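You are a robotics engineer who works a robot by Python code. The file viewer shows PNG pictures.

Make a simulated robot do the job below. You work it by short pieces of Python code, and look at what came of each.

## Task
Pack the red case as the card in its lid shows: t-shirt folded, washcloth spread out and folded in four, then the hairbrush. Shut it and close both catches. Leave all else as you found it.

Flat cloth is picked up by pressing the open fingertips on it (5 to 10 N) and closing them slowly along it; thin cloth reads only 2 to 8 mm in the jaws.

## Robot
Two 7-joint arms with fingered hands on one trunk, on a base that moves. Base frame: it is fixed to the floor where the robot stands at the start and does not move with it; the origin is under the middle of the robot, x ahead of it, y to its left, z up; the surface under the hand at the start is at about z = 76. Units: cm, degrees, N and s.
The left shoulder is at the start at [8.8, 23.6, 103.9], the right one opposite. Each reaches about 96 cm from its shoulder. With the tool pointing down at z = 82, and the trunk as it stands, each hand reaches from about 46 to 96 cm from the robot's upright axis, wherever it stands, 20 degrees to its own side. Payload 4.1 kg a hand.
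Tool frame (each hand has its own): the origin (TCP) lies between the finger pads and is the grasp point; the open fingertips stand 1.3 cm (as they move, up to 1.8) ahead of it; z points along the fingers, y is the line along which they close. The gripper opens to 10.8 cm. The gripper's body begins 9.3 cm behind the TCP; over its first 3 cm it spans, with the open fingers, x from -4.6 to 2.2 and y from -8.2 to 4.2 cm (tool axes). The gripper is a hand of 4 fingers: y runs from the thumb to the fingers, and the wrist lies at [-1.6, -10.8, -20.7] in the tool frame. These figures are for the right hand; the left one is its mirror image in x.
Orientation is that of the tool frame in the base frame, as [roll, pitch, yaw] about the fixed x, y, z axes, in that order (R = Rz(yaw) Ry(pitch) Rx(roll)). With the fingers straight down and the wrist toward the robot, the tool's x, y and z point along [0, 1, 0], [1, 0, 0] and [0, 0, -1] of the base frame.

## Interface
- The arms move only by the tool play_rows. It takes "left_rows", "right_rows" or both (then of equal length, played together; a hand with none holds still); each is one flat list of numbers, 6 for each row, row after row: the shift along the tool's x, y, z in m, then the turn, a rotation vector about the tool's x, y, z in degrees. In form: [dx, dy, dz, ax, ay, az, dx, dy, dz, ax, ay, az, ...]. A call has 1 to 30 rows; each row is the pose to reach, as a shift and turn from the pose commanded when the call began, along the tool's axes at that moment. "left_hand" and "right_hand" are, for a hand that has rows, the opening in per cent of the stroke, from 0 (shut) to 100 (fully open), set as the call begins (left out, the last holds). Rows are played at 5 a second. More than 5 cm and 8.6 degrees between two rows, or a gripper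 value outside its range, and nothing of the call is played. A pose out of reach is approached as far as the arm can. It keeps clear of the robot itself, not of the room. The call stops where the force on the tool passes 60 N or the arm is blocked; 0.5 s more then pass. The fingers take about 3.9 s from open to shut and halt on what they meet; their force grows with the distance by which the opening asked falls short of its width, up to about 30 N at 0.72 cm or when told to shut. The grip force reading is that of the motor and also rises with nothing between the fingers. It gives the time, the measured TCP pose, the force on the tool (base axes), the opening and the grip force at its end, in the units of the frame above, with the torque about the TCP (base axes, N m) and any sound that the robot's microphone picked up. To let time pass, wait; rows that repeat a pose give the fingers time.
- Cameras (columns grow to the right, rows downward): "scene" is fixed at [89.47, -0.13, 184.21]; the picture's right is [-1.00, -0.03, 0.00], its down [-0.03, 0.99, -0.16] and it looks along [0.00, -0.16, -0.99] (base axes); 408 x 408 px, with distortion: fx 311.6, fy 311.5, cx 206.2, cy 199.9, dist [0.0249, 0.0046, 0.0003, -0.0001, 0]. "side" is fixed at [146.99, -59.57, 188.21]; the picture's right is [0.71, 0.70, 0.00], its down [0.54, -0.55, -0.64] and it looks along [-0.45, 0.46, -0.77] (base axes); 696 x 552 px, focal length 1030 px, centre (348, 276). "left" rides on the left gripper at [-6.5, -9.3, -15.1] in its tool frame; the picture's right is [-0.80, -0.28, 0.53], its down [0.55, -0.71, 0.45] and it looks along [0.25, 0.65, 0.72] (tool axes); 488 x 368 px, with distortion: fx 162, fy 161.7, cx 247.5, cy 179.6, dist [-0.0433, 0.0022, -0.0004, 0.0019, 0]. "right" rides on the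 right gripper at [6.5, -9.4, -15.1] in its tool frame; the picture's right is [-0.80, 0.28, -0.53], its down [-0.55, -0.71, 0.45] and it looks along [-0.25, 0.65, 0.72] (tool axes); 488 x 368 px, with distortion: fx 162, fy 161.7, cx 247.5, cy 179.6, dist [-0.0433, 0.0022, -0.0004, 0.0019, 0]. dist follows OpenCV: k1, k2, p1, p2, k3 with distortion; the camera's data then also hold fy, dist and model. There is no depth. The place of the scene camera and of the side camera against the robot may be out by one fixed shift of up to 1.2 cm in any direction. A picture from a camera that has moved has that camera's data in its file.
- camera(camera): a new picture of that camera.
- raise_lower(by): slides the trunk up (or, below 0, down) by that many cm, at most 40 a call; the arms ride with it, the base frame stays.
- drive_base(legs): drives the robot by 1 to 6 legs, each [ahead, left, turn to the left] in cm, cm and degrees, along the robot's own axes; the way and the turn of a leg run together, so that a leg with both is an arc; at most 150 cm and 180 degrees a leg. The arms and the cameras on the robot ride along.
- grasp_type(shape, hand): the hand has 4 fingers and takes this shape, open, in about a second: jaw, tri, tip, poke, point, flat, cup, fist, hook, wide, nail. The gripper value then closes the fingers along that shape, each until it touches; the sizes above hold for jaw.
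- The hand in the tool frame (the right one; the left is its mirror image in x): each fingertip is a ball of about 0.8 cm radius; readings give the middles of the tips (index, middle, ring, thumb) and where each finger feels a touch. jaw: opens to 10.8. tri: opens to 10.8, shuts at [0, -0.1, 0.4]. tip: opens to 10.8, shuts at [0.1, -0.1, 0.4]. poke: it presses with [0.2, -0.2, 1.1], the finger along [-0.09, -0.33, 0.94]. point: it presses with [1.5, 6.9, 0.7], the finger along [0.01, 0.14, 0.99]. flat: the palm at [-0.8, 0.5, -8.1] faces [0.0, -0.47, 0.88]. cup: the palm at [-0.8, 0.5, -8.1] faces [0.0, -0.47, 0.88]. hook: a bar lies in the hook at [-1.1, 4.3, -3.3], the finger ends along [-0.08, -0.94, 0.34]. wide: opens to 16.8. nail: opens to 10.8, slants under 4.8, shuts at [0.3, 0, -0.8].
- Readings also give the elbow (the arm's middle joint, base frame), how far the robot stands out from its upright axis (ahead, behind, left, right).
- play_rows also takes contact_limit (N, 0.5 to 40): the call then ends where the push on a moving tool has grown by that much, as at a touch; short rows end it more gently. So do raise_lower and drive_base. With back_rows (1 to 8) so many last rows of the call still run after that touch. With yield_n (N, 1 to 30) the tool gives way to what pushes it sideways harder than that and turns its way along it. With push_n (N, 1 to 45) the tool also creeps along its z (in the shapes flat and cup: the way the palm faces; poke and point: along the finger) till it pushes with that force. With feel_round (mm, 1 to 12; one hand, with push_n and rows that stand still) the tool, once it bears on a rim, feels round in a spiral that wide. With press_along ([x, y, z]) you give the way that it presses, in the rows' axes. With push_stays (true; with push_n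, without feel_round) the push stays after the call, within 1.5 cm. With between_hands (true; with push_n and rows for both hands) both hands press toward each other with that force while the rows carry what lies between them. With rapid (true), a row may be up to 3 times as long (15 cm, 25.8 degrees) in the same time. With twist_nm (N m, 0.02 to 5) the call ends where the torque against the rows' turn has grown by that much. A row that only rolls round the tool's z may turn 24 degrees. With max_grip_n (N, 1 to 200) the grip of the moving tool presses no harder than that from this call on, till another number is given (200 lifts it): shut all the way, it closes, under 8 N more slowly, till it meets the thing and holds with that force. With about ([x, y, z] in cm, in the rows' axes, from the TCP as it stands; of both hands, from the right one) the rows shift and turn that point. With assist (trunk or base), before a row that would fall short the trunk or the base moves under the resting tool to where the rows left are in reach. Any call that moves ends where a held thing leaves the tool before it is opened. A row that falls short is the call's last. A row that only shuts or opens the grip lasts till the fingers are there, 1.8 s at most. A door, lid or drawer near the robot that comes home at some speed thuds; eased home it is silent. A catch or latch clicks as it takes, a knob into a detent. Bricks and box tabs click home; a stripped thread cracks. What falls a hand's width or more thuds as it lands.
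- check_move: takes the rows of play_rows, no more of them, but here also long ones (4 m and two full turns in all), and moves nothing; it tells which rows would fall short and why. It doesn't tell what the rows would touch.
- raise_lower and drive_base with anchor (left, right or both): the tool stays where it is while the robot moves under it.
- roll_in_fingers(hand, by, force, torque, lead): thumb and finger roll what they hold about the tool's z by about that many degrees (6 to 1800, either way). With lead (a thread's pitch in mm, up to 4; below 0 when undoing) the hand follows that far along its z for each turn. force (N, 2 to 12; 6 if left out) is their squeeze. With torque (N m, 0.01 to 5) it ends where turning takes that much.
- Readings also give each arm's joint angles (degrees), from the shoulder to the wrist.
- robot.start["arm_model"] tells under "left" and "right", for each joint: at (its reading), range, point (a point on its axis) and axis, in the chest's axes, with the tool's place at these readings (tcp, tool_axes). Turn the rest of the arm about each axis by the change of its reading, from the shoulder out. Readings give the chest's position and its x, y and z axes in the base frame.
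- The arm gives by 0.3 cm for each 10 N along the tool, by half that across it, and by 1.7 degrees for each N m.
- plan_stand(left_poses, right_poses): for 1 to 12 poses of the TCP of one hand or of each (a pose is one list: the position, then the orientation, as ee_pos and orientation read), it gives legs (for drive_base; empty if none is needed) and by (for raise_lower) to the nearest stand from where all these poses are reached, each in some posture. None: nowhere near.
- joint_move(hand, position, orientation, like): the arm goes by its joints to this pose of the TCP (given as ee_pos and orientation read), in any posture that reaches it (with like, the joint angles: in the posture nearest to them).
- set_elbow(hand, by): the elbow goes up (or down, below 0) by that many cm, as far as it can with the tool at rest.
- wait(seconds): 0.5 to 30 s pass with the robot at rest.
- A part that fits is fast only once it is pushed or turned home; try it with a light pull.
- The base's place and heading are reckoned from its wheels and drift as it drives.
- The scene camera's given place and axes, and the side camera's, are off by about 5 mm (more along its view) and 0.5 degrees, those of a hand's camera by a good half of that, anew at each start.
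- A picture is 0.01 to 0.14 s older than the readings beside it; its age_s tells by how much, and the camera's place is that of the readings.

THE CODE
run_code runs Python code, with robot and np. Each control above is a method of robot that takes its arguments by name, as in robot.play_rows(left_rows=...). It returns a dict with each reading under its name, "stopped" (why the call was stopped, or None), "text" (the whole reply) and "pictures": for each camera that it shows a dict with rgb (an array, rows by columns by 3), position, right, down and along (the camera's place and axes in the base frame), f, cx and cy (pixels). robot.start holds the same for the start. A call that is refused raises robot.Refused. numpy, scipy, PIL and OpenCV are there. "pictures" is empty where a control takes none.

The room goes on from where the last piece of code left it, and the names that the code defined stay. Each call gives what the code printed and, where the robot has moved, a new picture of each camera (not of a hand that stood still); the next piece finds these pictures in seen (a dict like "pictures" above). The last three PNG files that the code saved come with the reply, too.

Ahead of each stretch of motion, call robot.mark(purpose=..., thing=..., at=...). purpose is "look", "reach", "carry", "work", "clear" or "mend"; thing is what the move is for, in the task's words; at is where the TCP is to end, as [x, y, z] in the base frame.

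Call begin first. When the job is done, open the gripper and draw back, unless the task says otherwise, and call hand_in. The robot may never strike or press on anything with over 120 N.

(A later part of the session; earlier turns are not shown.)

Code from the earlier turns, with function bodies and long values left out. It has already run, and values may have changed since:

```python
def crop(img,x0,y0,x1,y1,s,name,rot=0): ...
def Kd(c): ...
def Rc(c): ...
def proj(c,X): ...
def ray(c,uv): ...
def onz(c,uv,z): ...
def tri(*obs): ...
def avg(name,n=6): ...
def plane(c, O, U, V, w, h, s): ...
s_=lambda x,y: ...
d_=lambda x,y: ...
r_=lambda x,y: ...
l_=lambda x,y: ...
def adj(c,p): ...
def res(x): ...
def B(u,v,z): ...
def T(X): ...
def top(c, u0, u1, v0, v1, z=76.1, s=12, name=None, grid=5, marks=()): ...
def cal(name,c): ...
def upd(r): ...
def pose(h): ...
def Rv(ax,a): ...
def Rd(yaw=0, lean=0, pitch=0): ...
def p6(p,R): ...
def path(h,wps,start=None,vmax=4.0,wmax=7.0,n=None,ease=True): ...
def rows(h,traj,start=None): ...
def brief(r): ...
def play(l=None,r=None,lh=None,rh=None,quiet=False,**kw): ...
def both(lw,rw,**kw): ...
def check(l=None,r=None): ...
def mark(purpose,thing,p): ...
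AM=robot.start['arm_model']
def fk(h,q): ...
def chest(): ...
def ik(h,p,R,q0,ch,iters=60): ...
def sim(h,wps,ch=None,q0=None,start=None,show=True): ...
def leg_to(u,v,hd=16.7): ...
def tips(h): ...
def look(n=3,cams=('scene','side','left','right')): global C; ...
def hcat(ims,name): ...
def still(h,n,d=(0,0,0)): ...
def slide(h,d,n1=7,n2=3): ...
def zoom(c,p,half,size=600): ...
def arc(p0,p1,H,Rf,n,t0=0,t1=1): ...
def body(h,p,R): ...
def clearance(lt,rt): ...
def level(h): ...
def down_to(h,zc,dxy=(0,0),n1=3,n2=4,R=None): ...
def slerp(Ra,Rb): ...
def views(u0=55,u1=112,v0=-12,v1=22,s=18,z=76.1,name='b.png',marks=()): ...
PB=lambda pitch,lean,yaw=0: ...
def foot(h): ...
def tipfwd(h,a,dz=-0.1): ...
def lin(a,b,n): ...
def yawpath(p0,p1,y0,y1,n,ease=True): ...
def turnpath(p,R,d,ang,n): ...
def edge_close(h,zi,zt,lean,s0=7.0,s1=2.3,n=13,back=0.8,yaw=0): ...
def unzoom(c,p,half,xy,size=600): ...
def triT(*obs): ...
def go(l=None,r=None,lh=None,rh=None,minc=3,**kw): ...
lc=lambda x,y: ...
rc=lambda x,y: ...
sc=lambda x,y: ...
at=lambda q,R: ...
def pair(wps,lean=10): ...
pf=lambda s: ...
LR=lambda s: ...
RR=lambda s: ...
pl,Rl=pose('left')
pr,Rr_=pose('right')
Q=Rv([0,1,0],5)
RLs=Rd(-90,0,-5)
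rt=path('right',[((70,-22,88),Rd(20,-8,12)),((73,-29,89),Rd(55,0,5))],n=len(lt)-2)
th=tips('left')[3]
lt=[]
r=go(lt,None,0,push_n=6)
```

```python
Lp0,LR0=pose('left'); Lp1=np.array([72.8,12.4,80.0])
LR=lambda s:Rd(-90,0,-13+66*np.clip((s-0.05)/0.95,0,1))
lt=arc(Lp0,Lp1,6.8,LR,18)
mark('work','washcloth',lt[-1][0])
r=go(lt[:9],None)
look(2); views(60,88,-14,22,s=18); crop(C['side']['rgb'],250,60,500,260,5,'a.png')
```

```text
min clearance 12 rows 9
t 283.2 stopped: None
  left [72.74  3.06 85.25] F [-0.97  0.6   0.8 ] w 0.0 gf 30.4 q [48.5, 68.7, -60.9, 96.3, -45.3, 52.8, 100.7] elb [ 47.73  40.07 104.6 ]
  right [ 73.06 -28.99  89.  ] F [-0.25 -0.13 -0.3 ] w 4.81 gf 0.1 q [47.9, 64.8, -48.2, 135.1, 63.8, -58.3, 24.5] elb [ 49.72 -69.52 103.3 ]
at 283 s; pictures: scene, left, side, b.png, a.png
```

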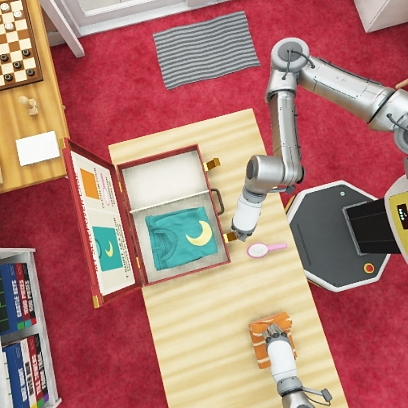

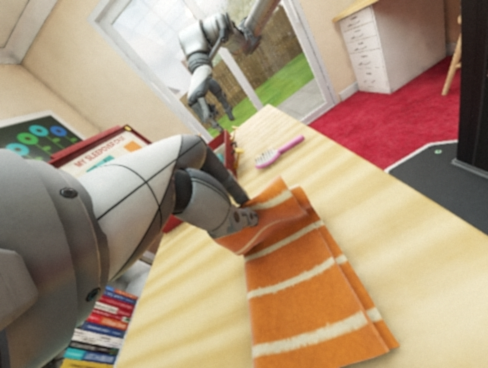

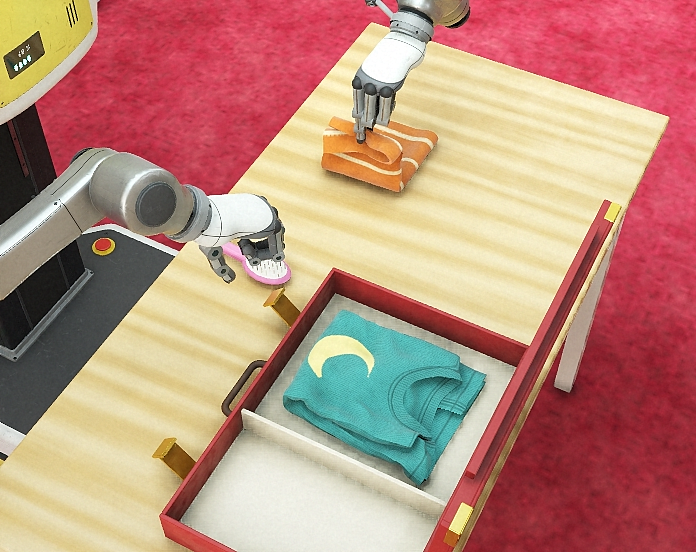

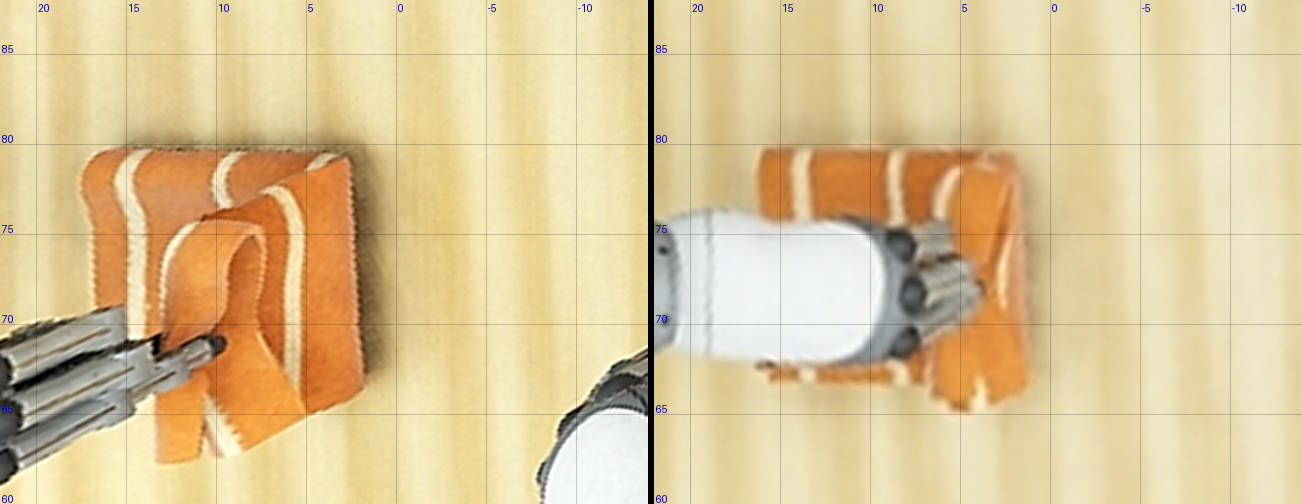

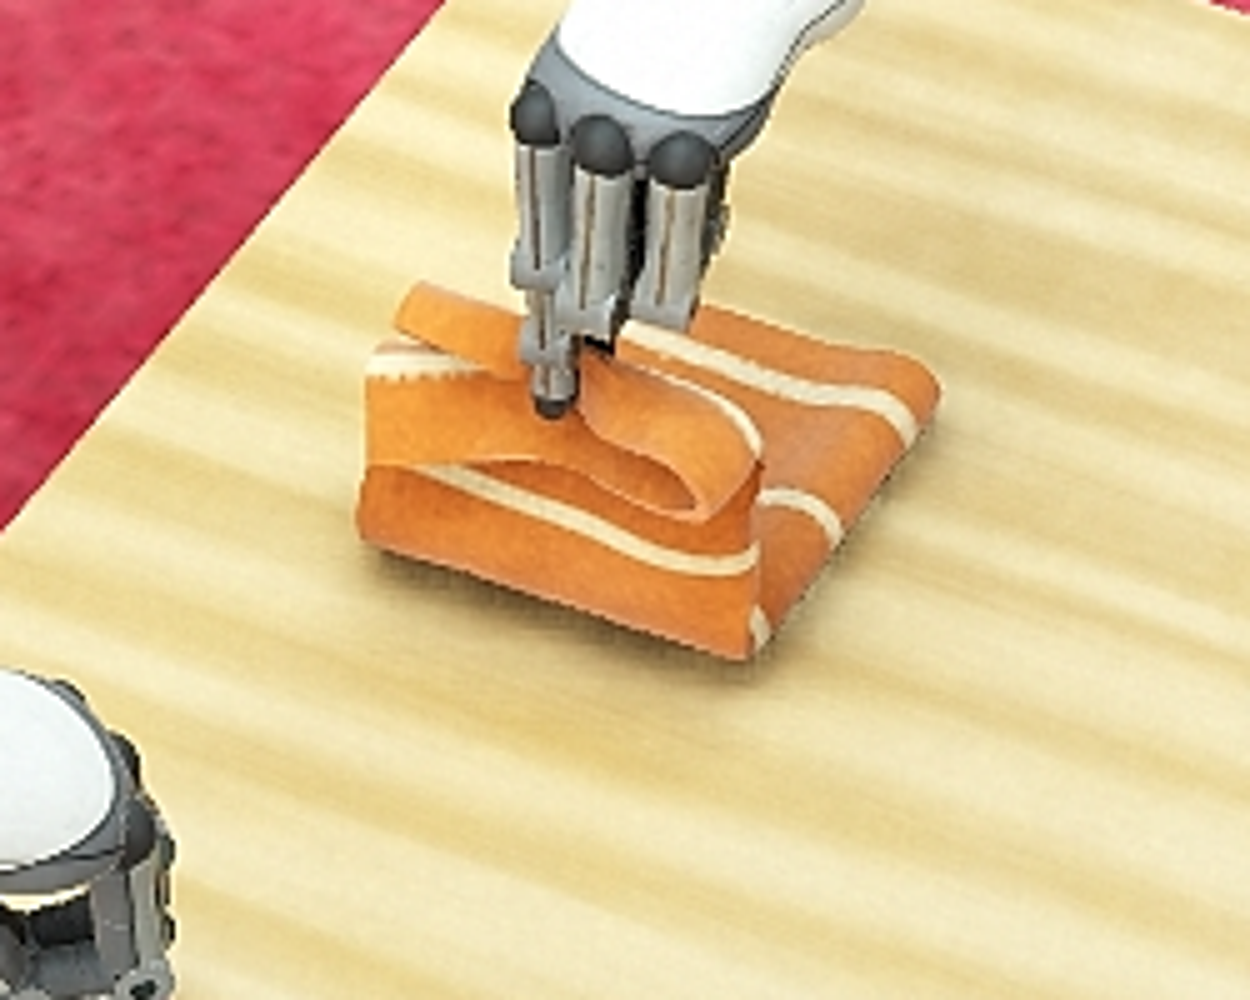

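```python
mark('work','washcloth',lt[-1][0])
r=go(lt[9:],None)
look(2); views(60,88,-6,24,s=20); crop(C['side']['rgb'],290,60,490,220,6,'a.png')
```

```text
min clearance 26 rows 9
t 285.7 stopped: stopped in row 9 (left hand): the arm was blocked (forearm on something outside); the commanded pose is now the measured one
  left [72.72 12.37 80.78] F [-1.29  0.91  1.9 ] w 0.0 gf 29.3 q [26.5, 60.2, -47.2, 73.6, -16.9, 77.2, 65.3] elb [41.77 39.36 93.9 ]
  right [ 73.03 -29.    89.  ] F [0.97 0.44 1.3 ] w 4.81 gf 0.1 q [47.9, 64.7, -48.3, 135.0, 63.8, -58.3, 24.4] elb [ 49.72 -69.52 103.3 ]
at 286 s; pictures: scene, left, side, b.png, a.png
```

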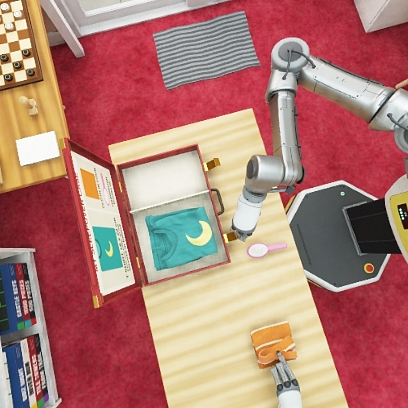

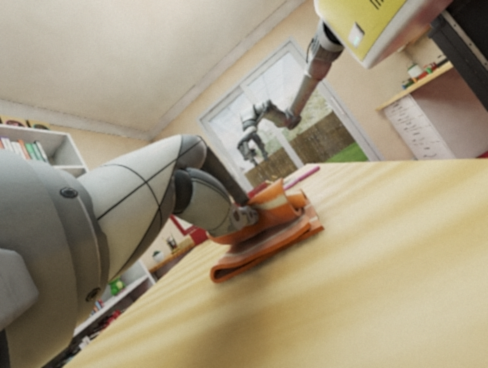

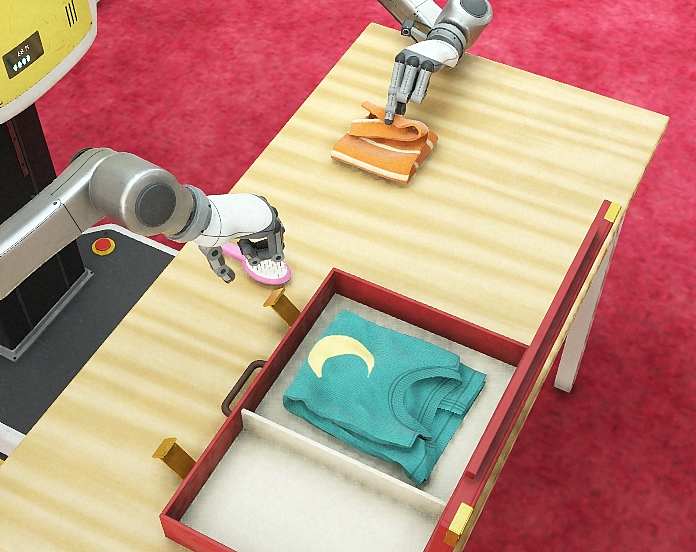

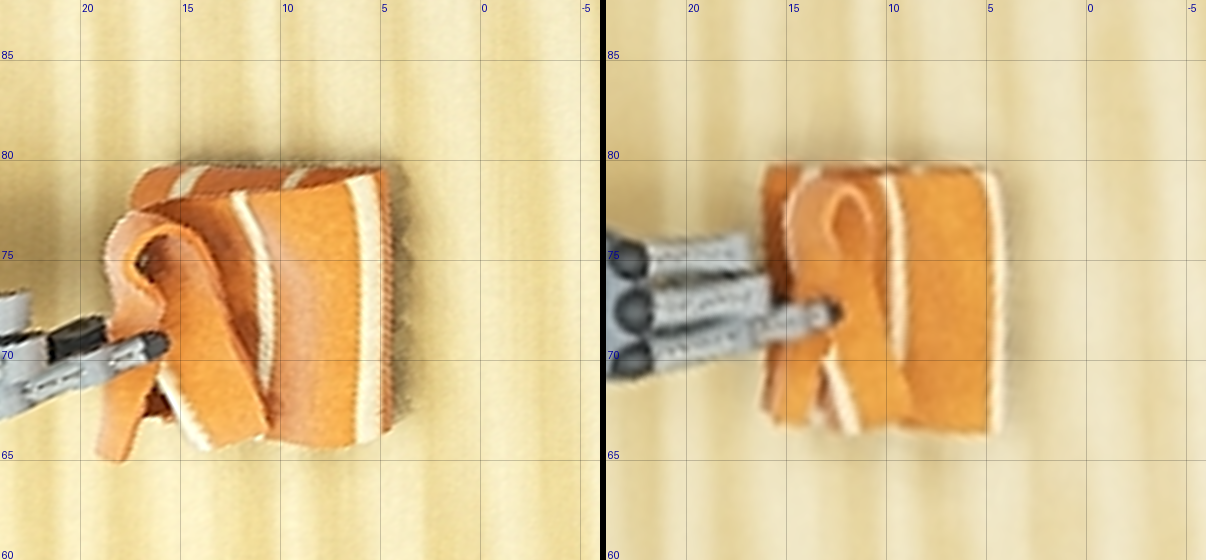

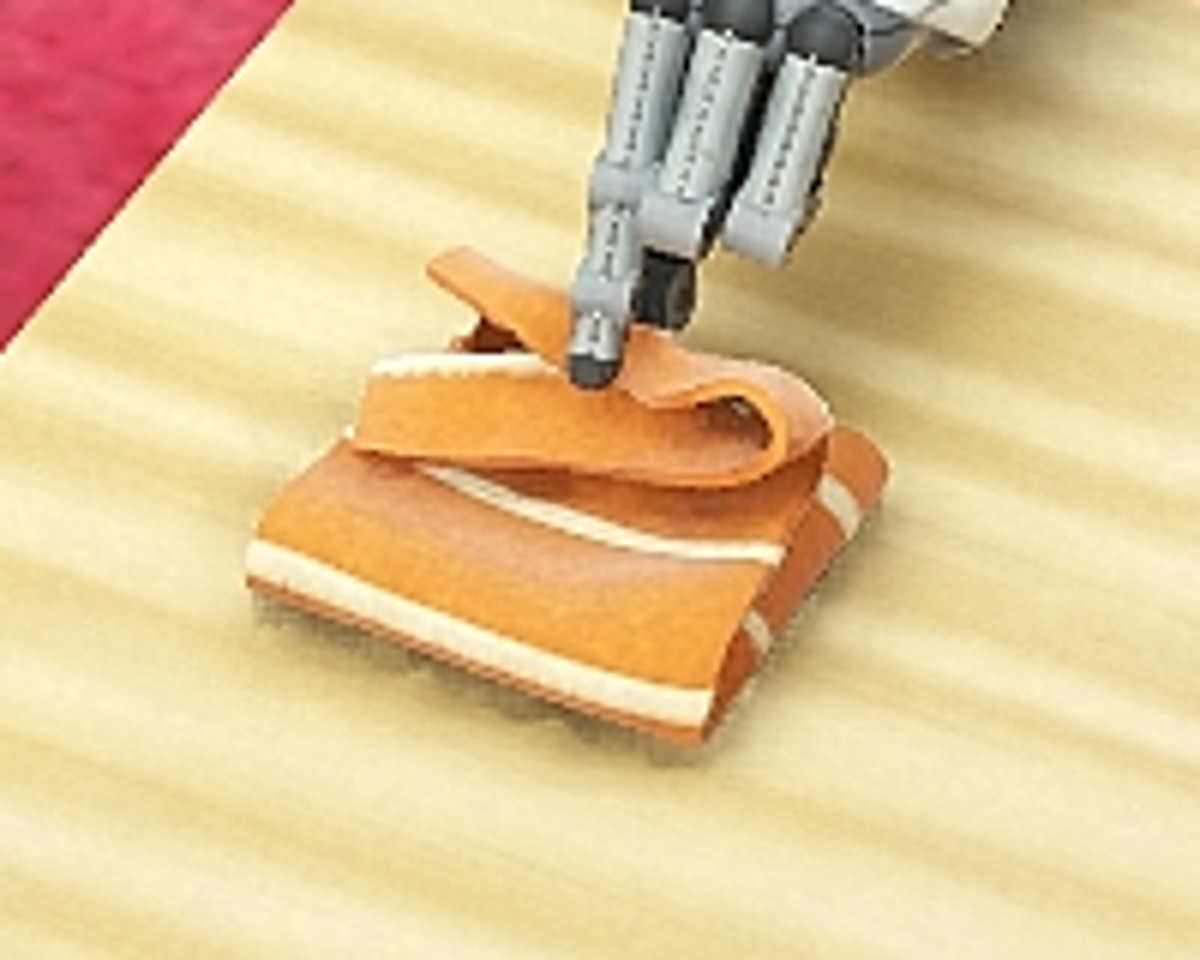

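```python
pl,Rl=pose('left'); Rn=Rd(-90,0,40)
mark('work','washcloth',(72.9,13.4,80.5))
r=go(path('left',[((72.9,13.4,80.5),Rn)],n=5),None,quiet=True); print(r['stopped'])
pl,Rl=pose('left')
lt=path('left',[(pl+[0,0.2,0.7],Rn)],n=3); lt+=[lt[-1]]*2; lt+=path('left',[(pl+[0,4.5,0.8],Rn),(pl+[0,9,6],Rd(-80,0,22))],start=lt[-1],n=8)
mark('clear','washcloth',lt[-1][0])
r=go(lt,None,36)
look(3); views(60,88,-6,24,s=20); crop(C['side']['rgb'],290,60,490,220,6,'a.png')
```

```text
min clearance 36 rows 5
None
min clearance 36 rows 13
t 290.9 stopped: None
  left [72.96 22.48 86.45] F [-2.07 -0.63 -1.4 ] w 4.0 gf 0.0 q [31.8, 81.9, -48.9, 84.6, -29.1, 64.5, 82.0] elb [ 38.31  44.88 107.2 ]
  right [ 73.07 -28.94  89.  ] F [-0.5   0.78  0.6 ] w 4.81 gf 0.1 q [47.9, 64.8, -48.3, 135.1, 63.8, -58.3, 24.5] elb [ 49.72 -69.52 103.3 ]
at 291 s; pictures: scene, left, side, b.png, a.png
```

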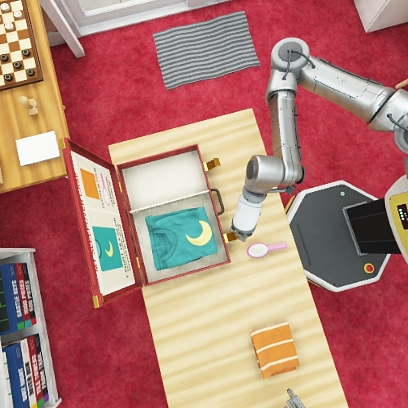

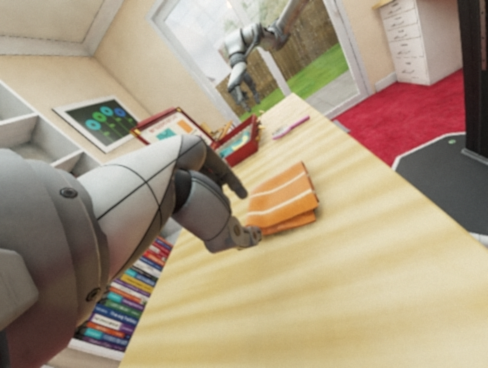

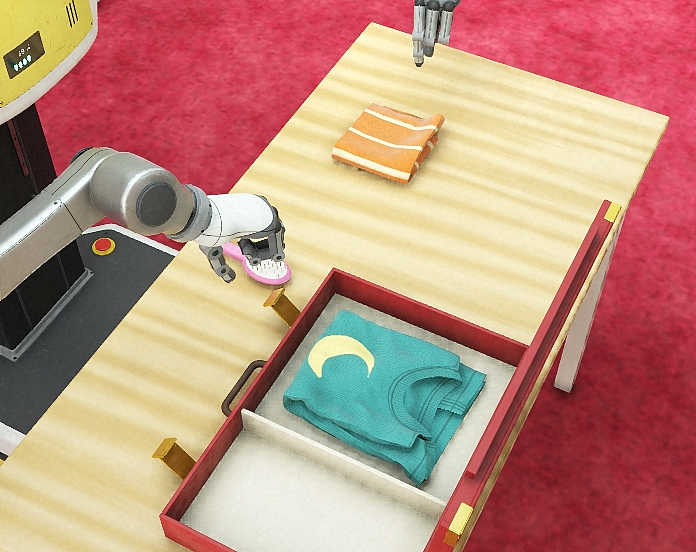

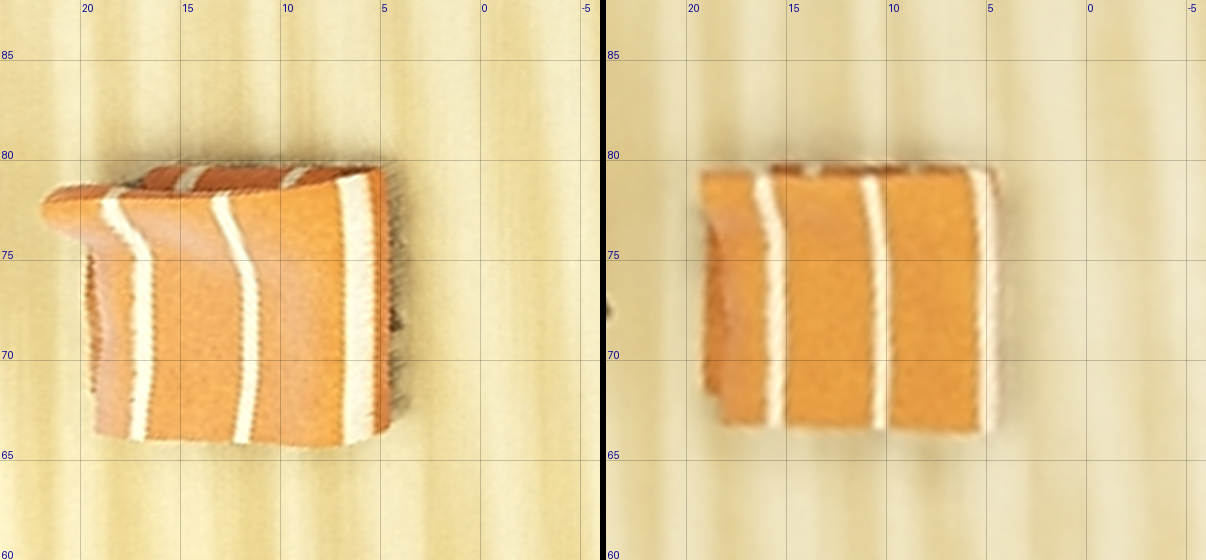

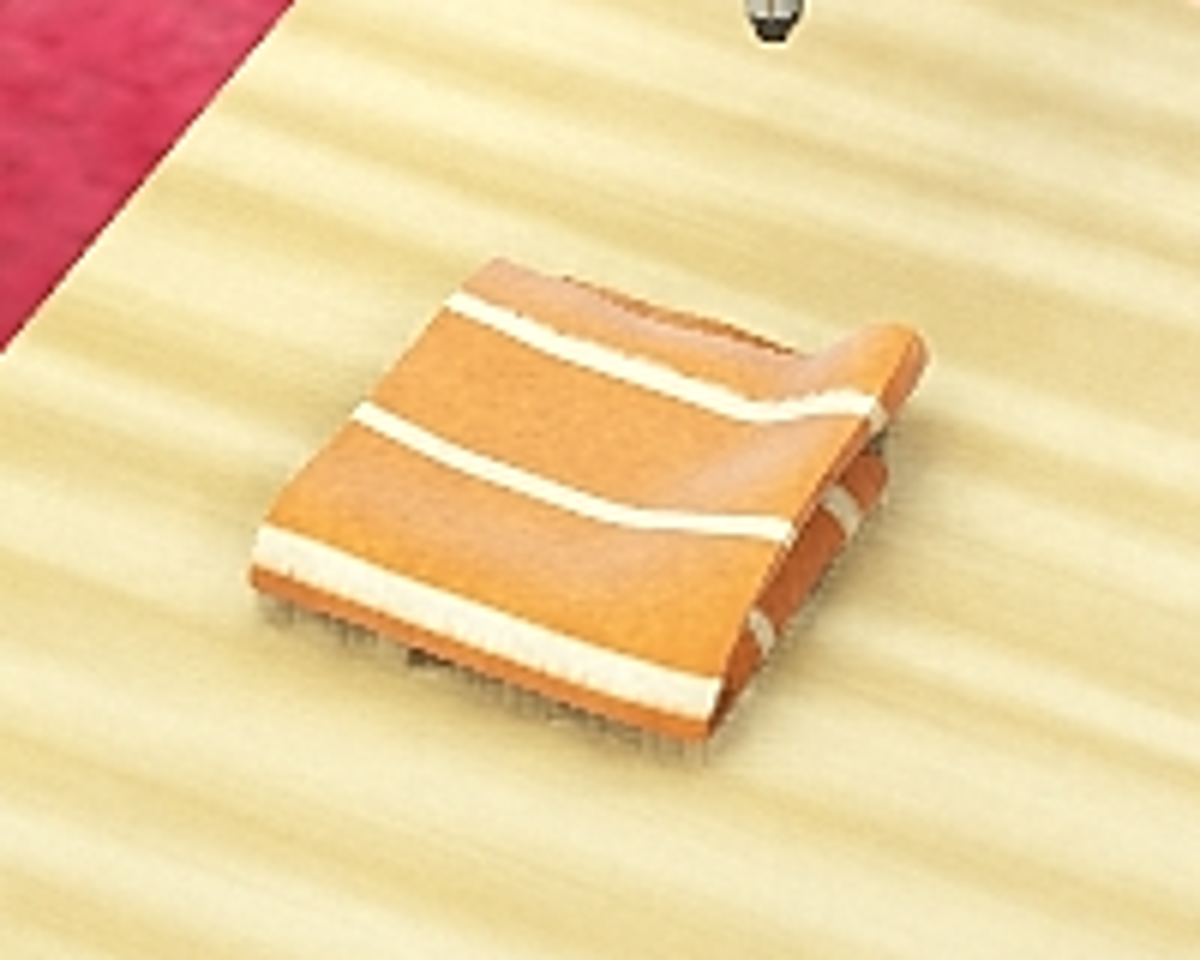

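```python
import inspect
look(4,['scene','side','left','right'])
views(60,86,-4,24,22,77,'v1.png')
```

```text
at 291 s; pictures: v1.png
```

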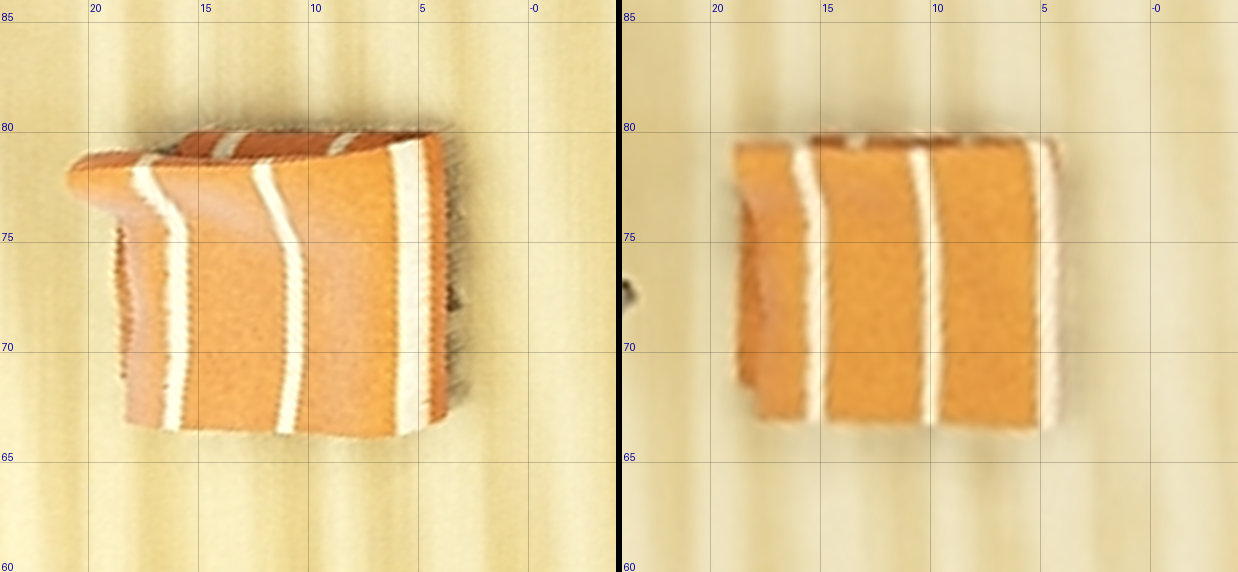

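```python
from PIL import Image
for k in C: print(k, type(C[k]), C[k].keys() if hasattr(C[k],'keys') else '')
ims=[Image.fromarray(np.clip(C[k]['rgb'],0,255).astype(np.uint8)) for k in ('left','right')]
hcat([im.resize((976,736),Image.LANCZOS) for im in ims],'h.png')
Image.fromarray(np.clip(C['side']['rgb'],0,255).astype(np.uint8)).resize((1392,1104),Image.LANCZOS).save('s.png')
Image.fromarray(np.clip(C['scene']['rgb'],0,255).astype(np.uint8)).resize((1020,1020),Image.LANCZOS).save('sc.png')
```

```text
scene <class 'dict'> dict_keys(['position', 'right', 'down', 'along', 'f', 'cx', 'cy', 'fy', 'dist', 'model', 'age_s', 'rgb'])
side <class 'dict'> dict_keys(['position', 'right', 'down', 'along', 'f', 'cx', 'cy', 'age_s', 'rgb'])
left <class 'dict'> dict_keys(['position', 'right', 'down', 'along', 'f', 'cx', 'cy', 'fy', 'dist', 'model', 'age_s', 'rgb'])
right <class 'dict'> dict_keys(['position', 'right', 'down', 'along', 'f', 'cx', 'cy', 'fy', 'dist', 'model', 'age_s', 'rgb'])
at 291 s; pictures: h.png, s.png, sc.png
```

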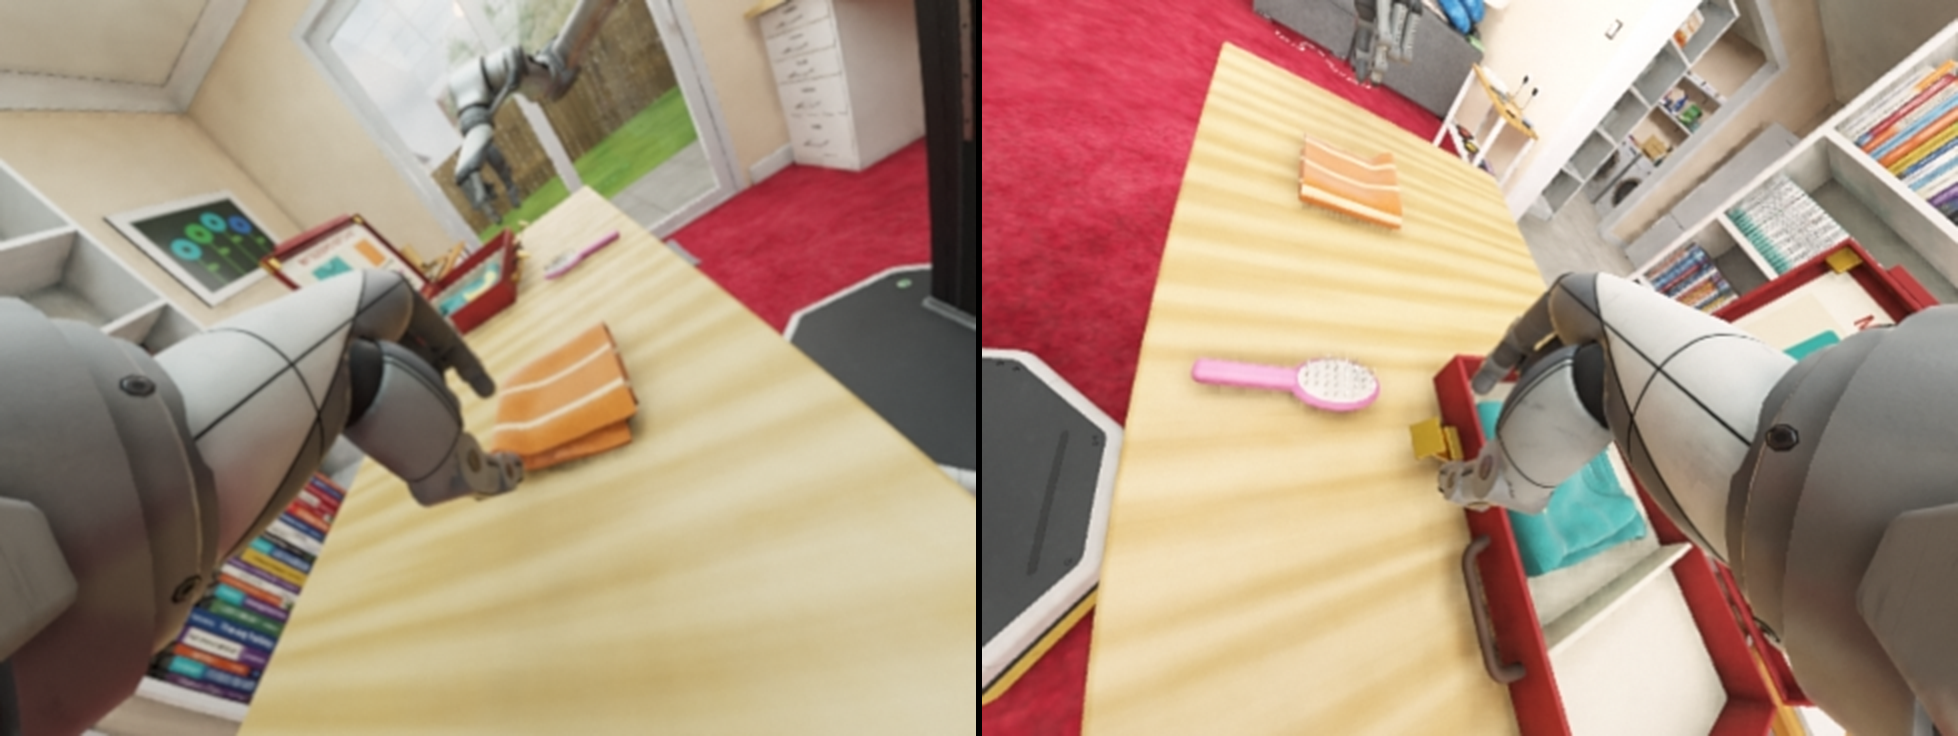

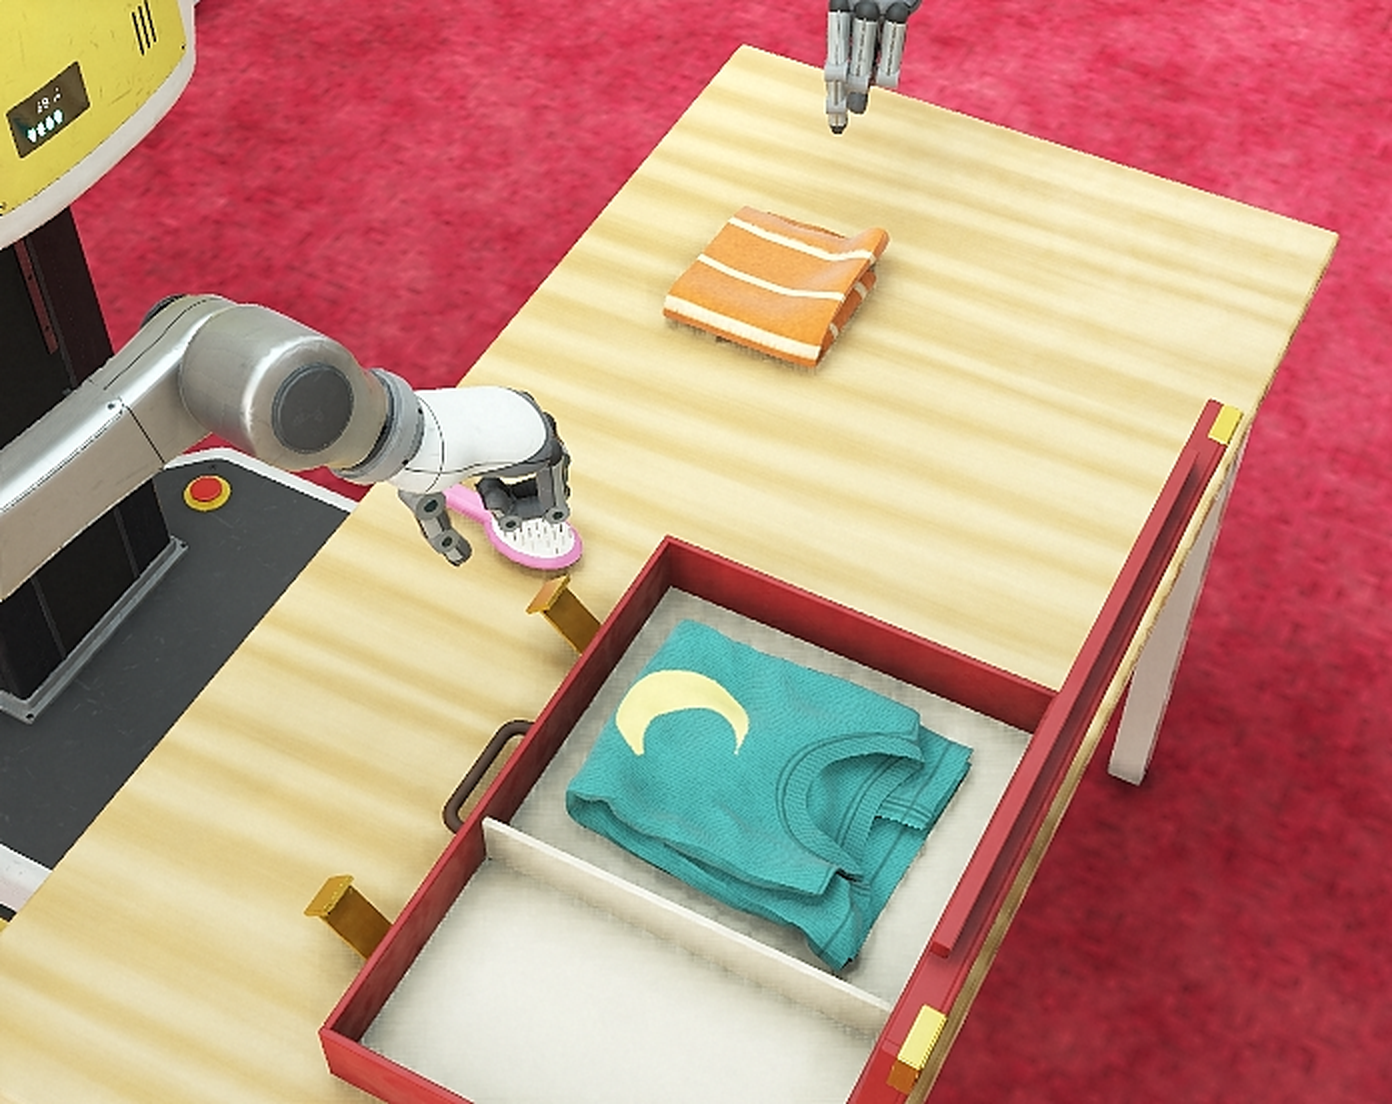

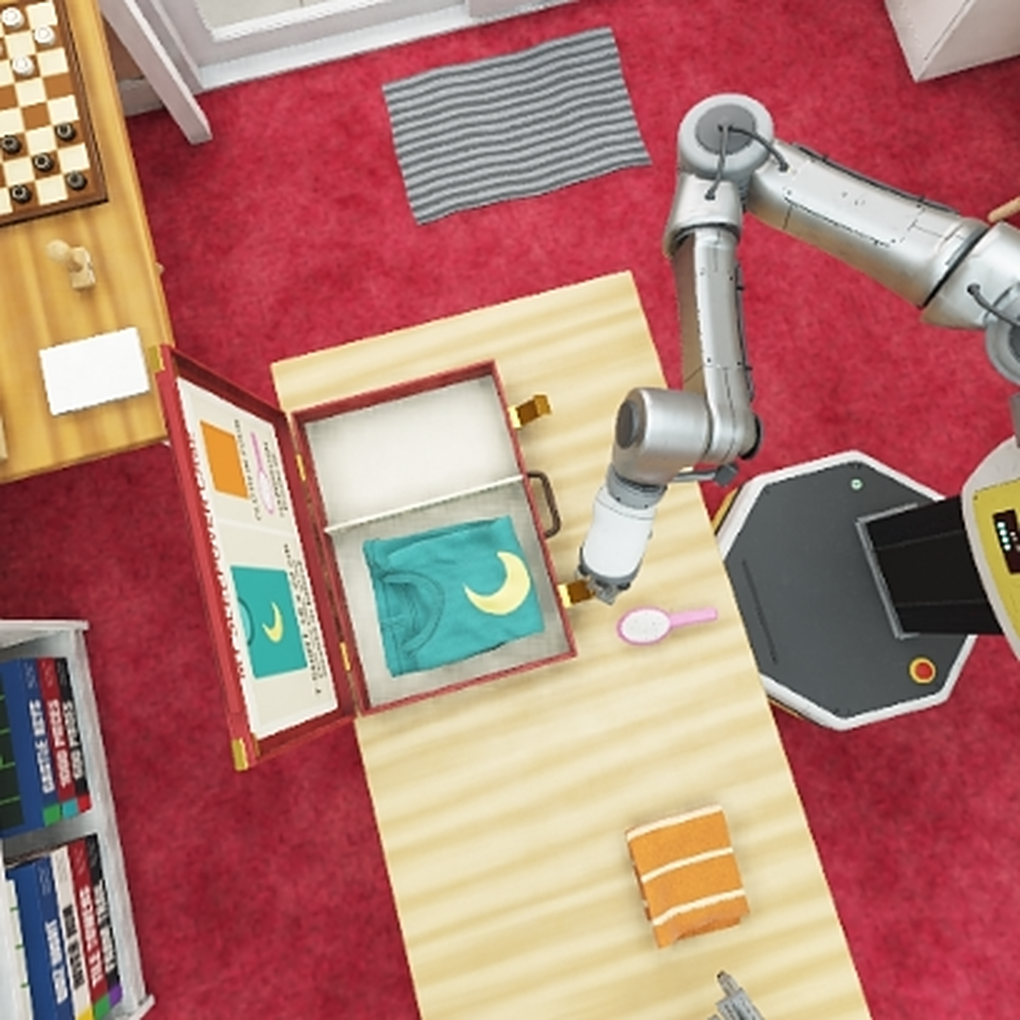

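```python
def cr(k,x0,y0,x1,y1,s):
    im=Image.fromarray(np.clip(C[k]['rgb'],0,255).astype(np.uint8)).crop((x0,y0,x1,y1))
    return im.resize((im.width*s,im.height*s),Image.BICUBIC)
look(8,['scene','side','left','right'])
hcat([cr('left',235,150,335,250,7),cr('right',140,50,230,130,8)],'h.png')
cr('side',320,90,460,200,8).save('s.png')
```

```text
at 291 s; pictures: h.png, s.png
```

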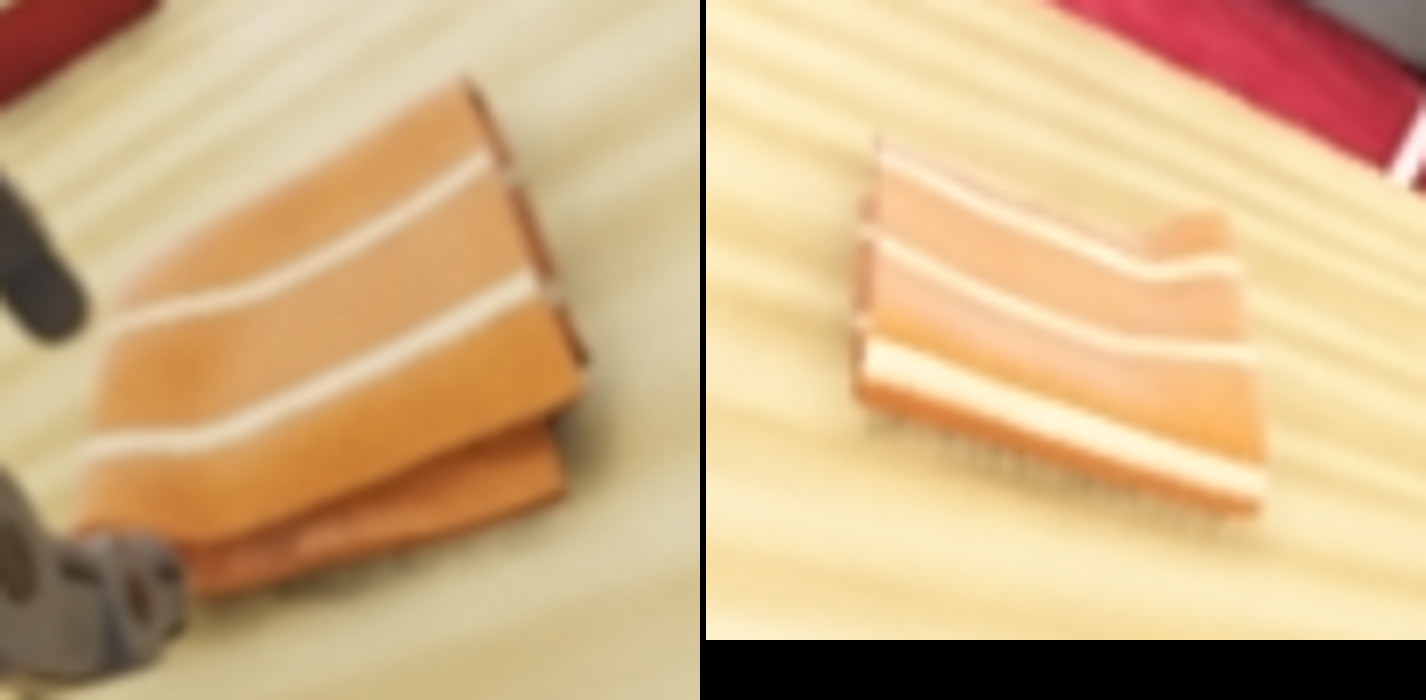

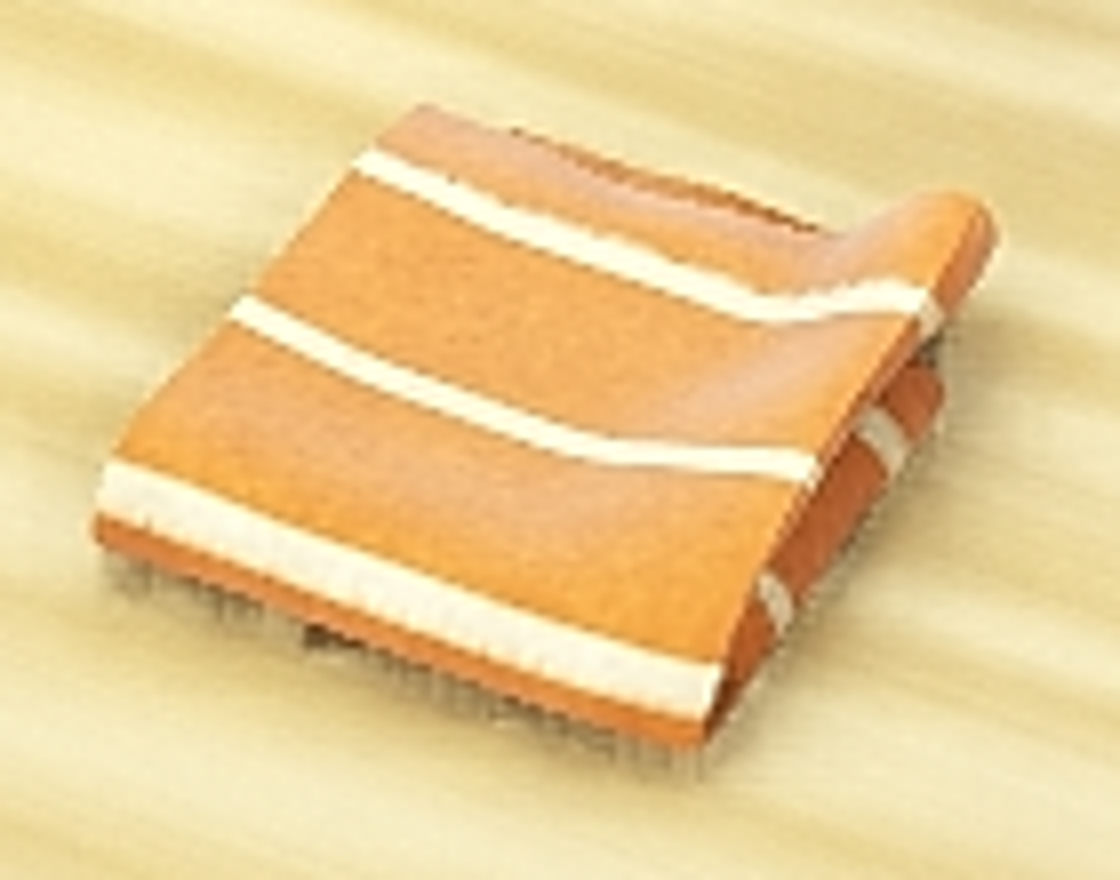

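```python
import linecache
print(pose('right')[0], chest()[0])
wp=[((73,-8,86),Rd(78,0,8)),((73,5.9,80),Rd(89,0,9)),((73,5.9,77.8),Rd(89,0,9)),((73,7.3,77.8),Rd(89,0,28)),((73,8,86),Rd(89,0,28)),((74,6,96),Rd(80,0,28)),((84,-20,99),Rd(40,0,28)),((97,-45,98),Rd(8,0,28)),((101,-52.3,93),Rd(0,0,28)),((98,-52.3,84),Rd(0,0,24)),((94.5,-52.3,78.3),Rd(0,0,20))]
q,w=sim('right',wp)
print(np.array(AM['right']['range']))
```

```text
[ 73.07 -28.94  89.  ] [ 19.35 -15.43 110.83]
right [73 -8 86] err 0.00 margin 10 [ 60.  37. -60. 118.  65. -57.  11.] elb [ 61. -54.  99.] wr [ 72. -22. 105.]
right [73.   5.9 80. ] err 0.00 margin 30 [ 64.  17. -67.  97.  68. -51.  -3.] elb [ 63. -40.  96.] wr [74. -8. 99.]
right [73.   5.9 77.8] err 0.00 margin 39 [ 63.  16. -68.  95.  67. -49.  -4.] elb [ 63. -40.  95.] wr [74. -8. 97.]
right [73.   7.3 77.8] err 0.00 margin 40 [ 54.  18. -64.  96.  72. -33. -17.] elb [ 60. -43.  91.] wr [ 74. -12.  91.]
right [73  8 86] err 0.00 margin 41 [ 59.  19. -60. 101.  70. -38.  -8.] elb [ 62. -43.  94.] wr [ 74. -11.  99.]
right [74  6 96] err 0.00 margin 34 [ 63.  22. -54. 110.  58. -47.  13.] elb [ 63. -44.  97.] wr [ 72. -13. 109.]
right [ 84 -20  99] err 0.00 margin 19 [ 48.  43. -39. 125.  36. -62.  38.] elb [ 56. -59.  95.] wr [ 70. -34. 112.]
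right [ 97 -45  98] err 0.00 margin 21 [ 43.  52. -29. 105.  29. -59.  42.] elb [ 52. -65.  97.] wr [ 78. -49. 111.]
right [101.  -52.3  93. ] err 0.00 margin 43 [ 41.  50. -28.  92.  24. -52.  42.] elb [ 51. -64.  95.] wr [ 82. -54. 106.]
right [ 98.  -52.3  84. ] err 0.00 margin 51 [ 33.  48. -29.  93.  20. -49.  43.] elb [ 48. -64.  91.] wr [ 80. -54.  99.]
right [ 94.5 -52.3  78.3] err 0.00 margin 49 [ 28.  47. -30.  95.  18. -49.  44.] elb [ 45. -65.  89.] wr [ 77. -54.  94.]
[[ -66.  170.]
 [ -23.  147.]
 [-147.  147.]
 [   2.  144.]
 [-164.  164.]
 [-115.  115.]
 [-172.  172.]]
at 291 s; pictures: none, as the robot has not moved
```

```python
Rg=Rd(89,0,9)
rt=path('right',[((73,-10,87),Rd(76,0,7)),((73,3.5,83.5),Rd(87,0,9)),((73,5.9,80),Rg)],vmax=3.5)
mark('reach','washcloth',(73,5.9,80))
r=go(None,rt,None,50)
print(tips('right')[[0,3]])
look(2); hcat([zoom(C['left'],(73,6,78),10),zoom(C['right'],(73,6,78),10),zoom(C['side'],(73,8,78),10)],'a.png')
```

```text
min clearance 10 rows 14
t 294.7 stopped: None
  left [72.95 22.53 86.43] F [-1.09  0.54 -0.3 ] w 4.0 gf 0.1 q [31.8, 82.0, -48.9, 84.9, -29.2, 64.3, 82.1] elb [ 38.22  44.91 107.2 ]
  right [73.03  5.84 80.07] F [ 0.53 -0.68  0.7 ] w 5.45 gf 0.0 q [63.9, 17.3, -66.3, 97.9, 67.1, -51.4, -2.2] elb [ 63.05 -40.74  96.2 ]
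[[73.08  9.32 80.26]
 [73.31  2.45 79.17]]
at 295 s; pictures: scene, right, side, a.png
```

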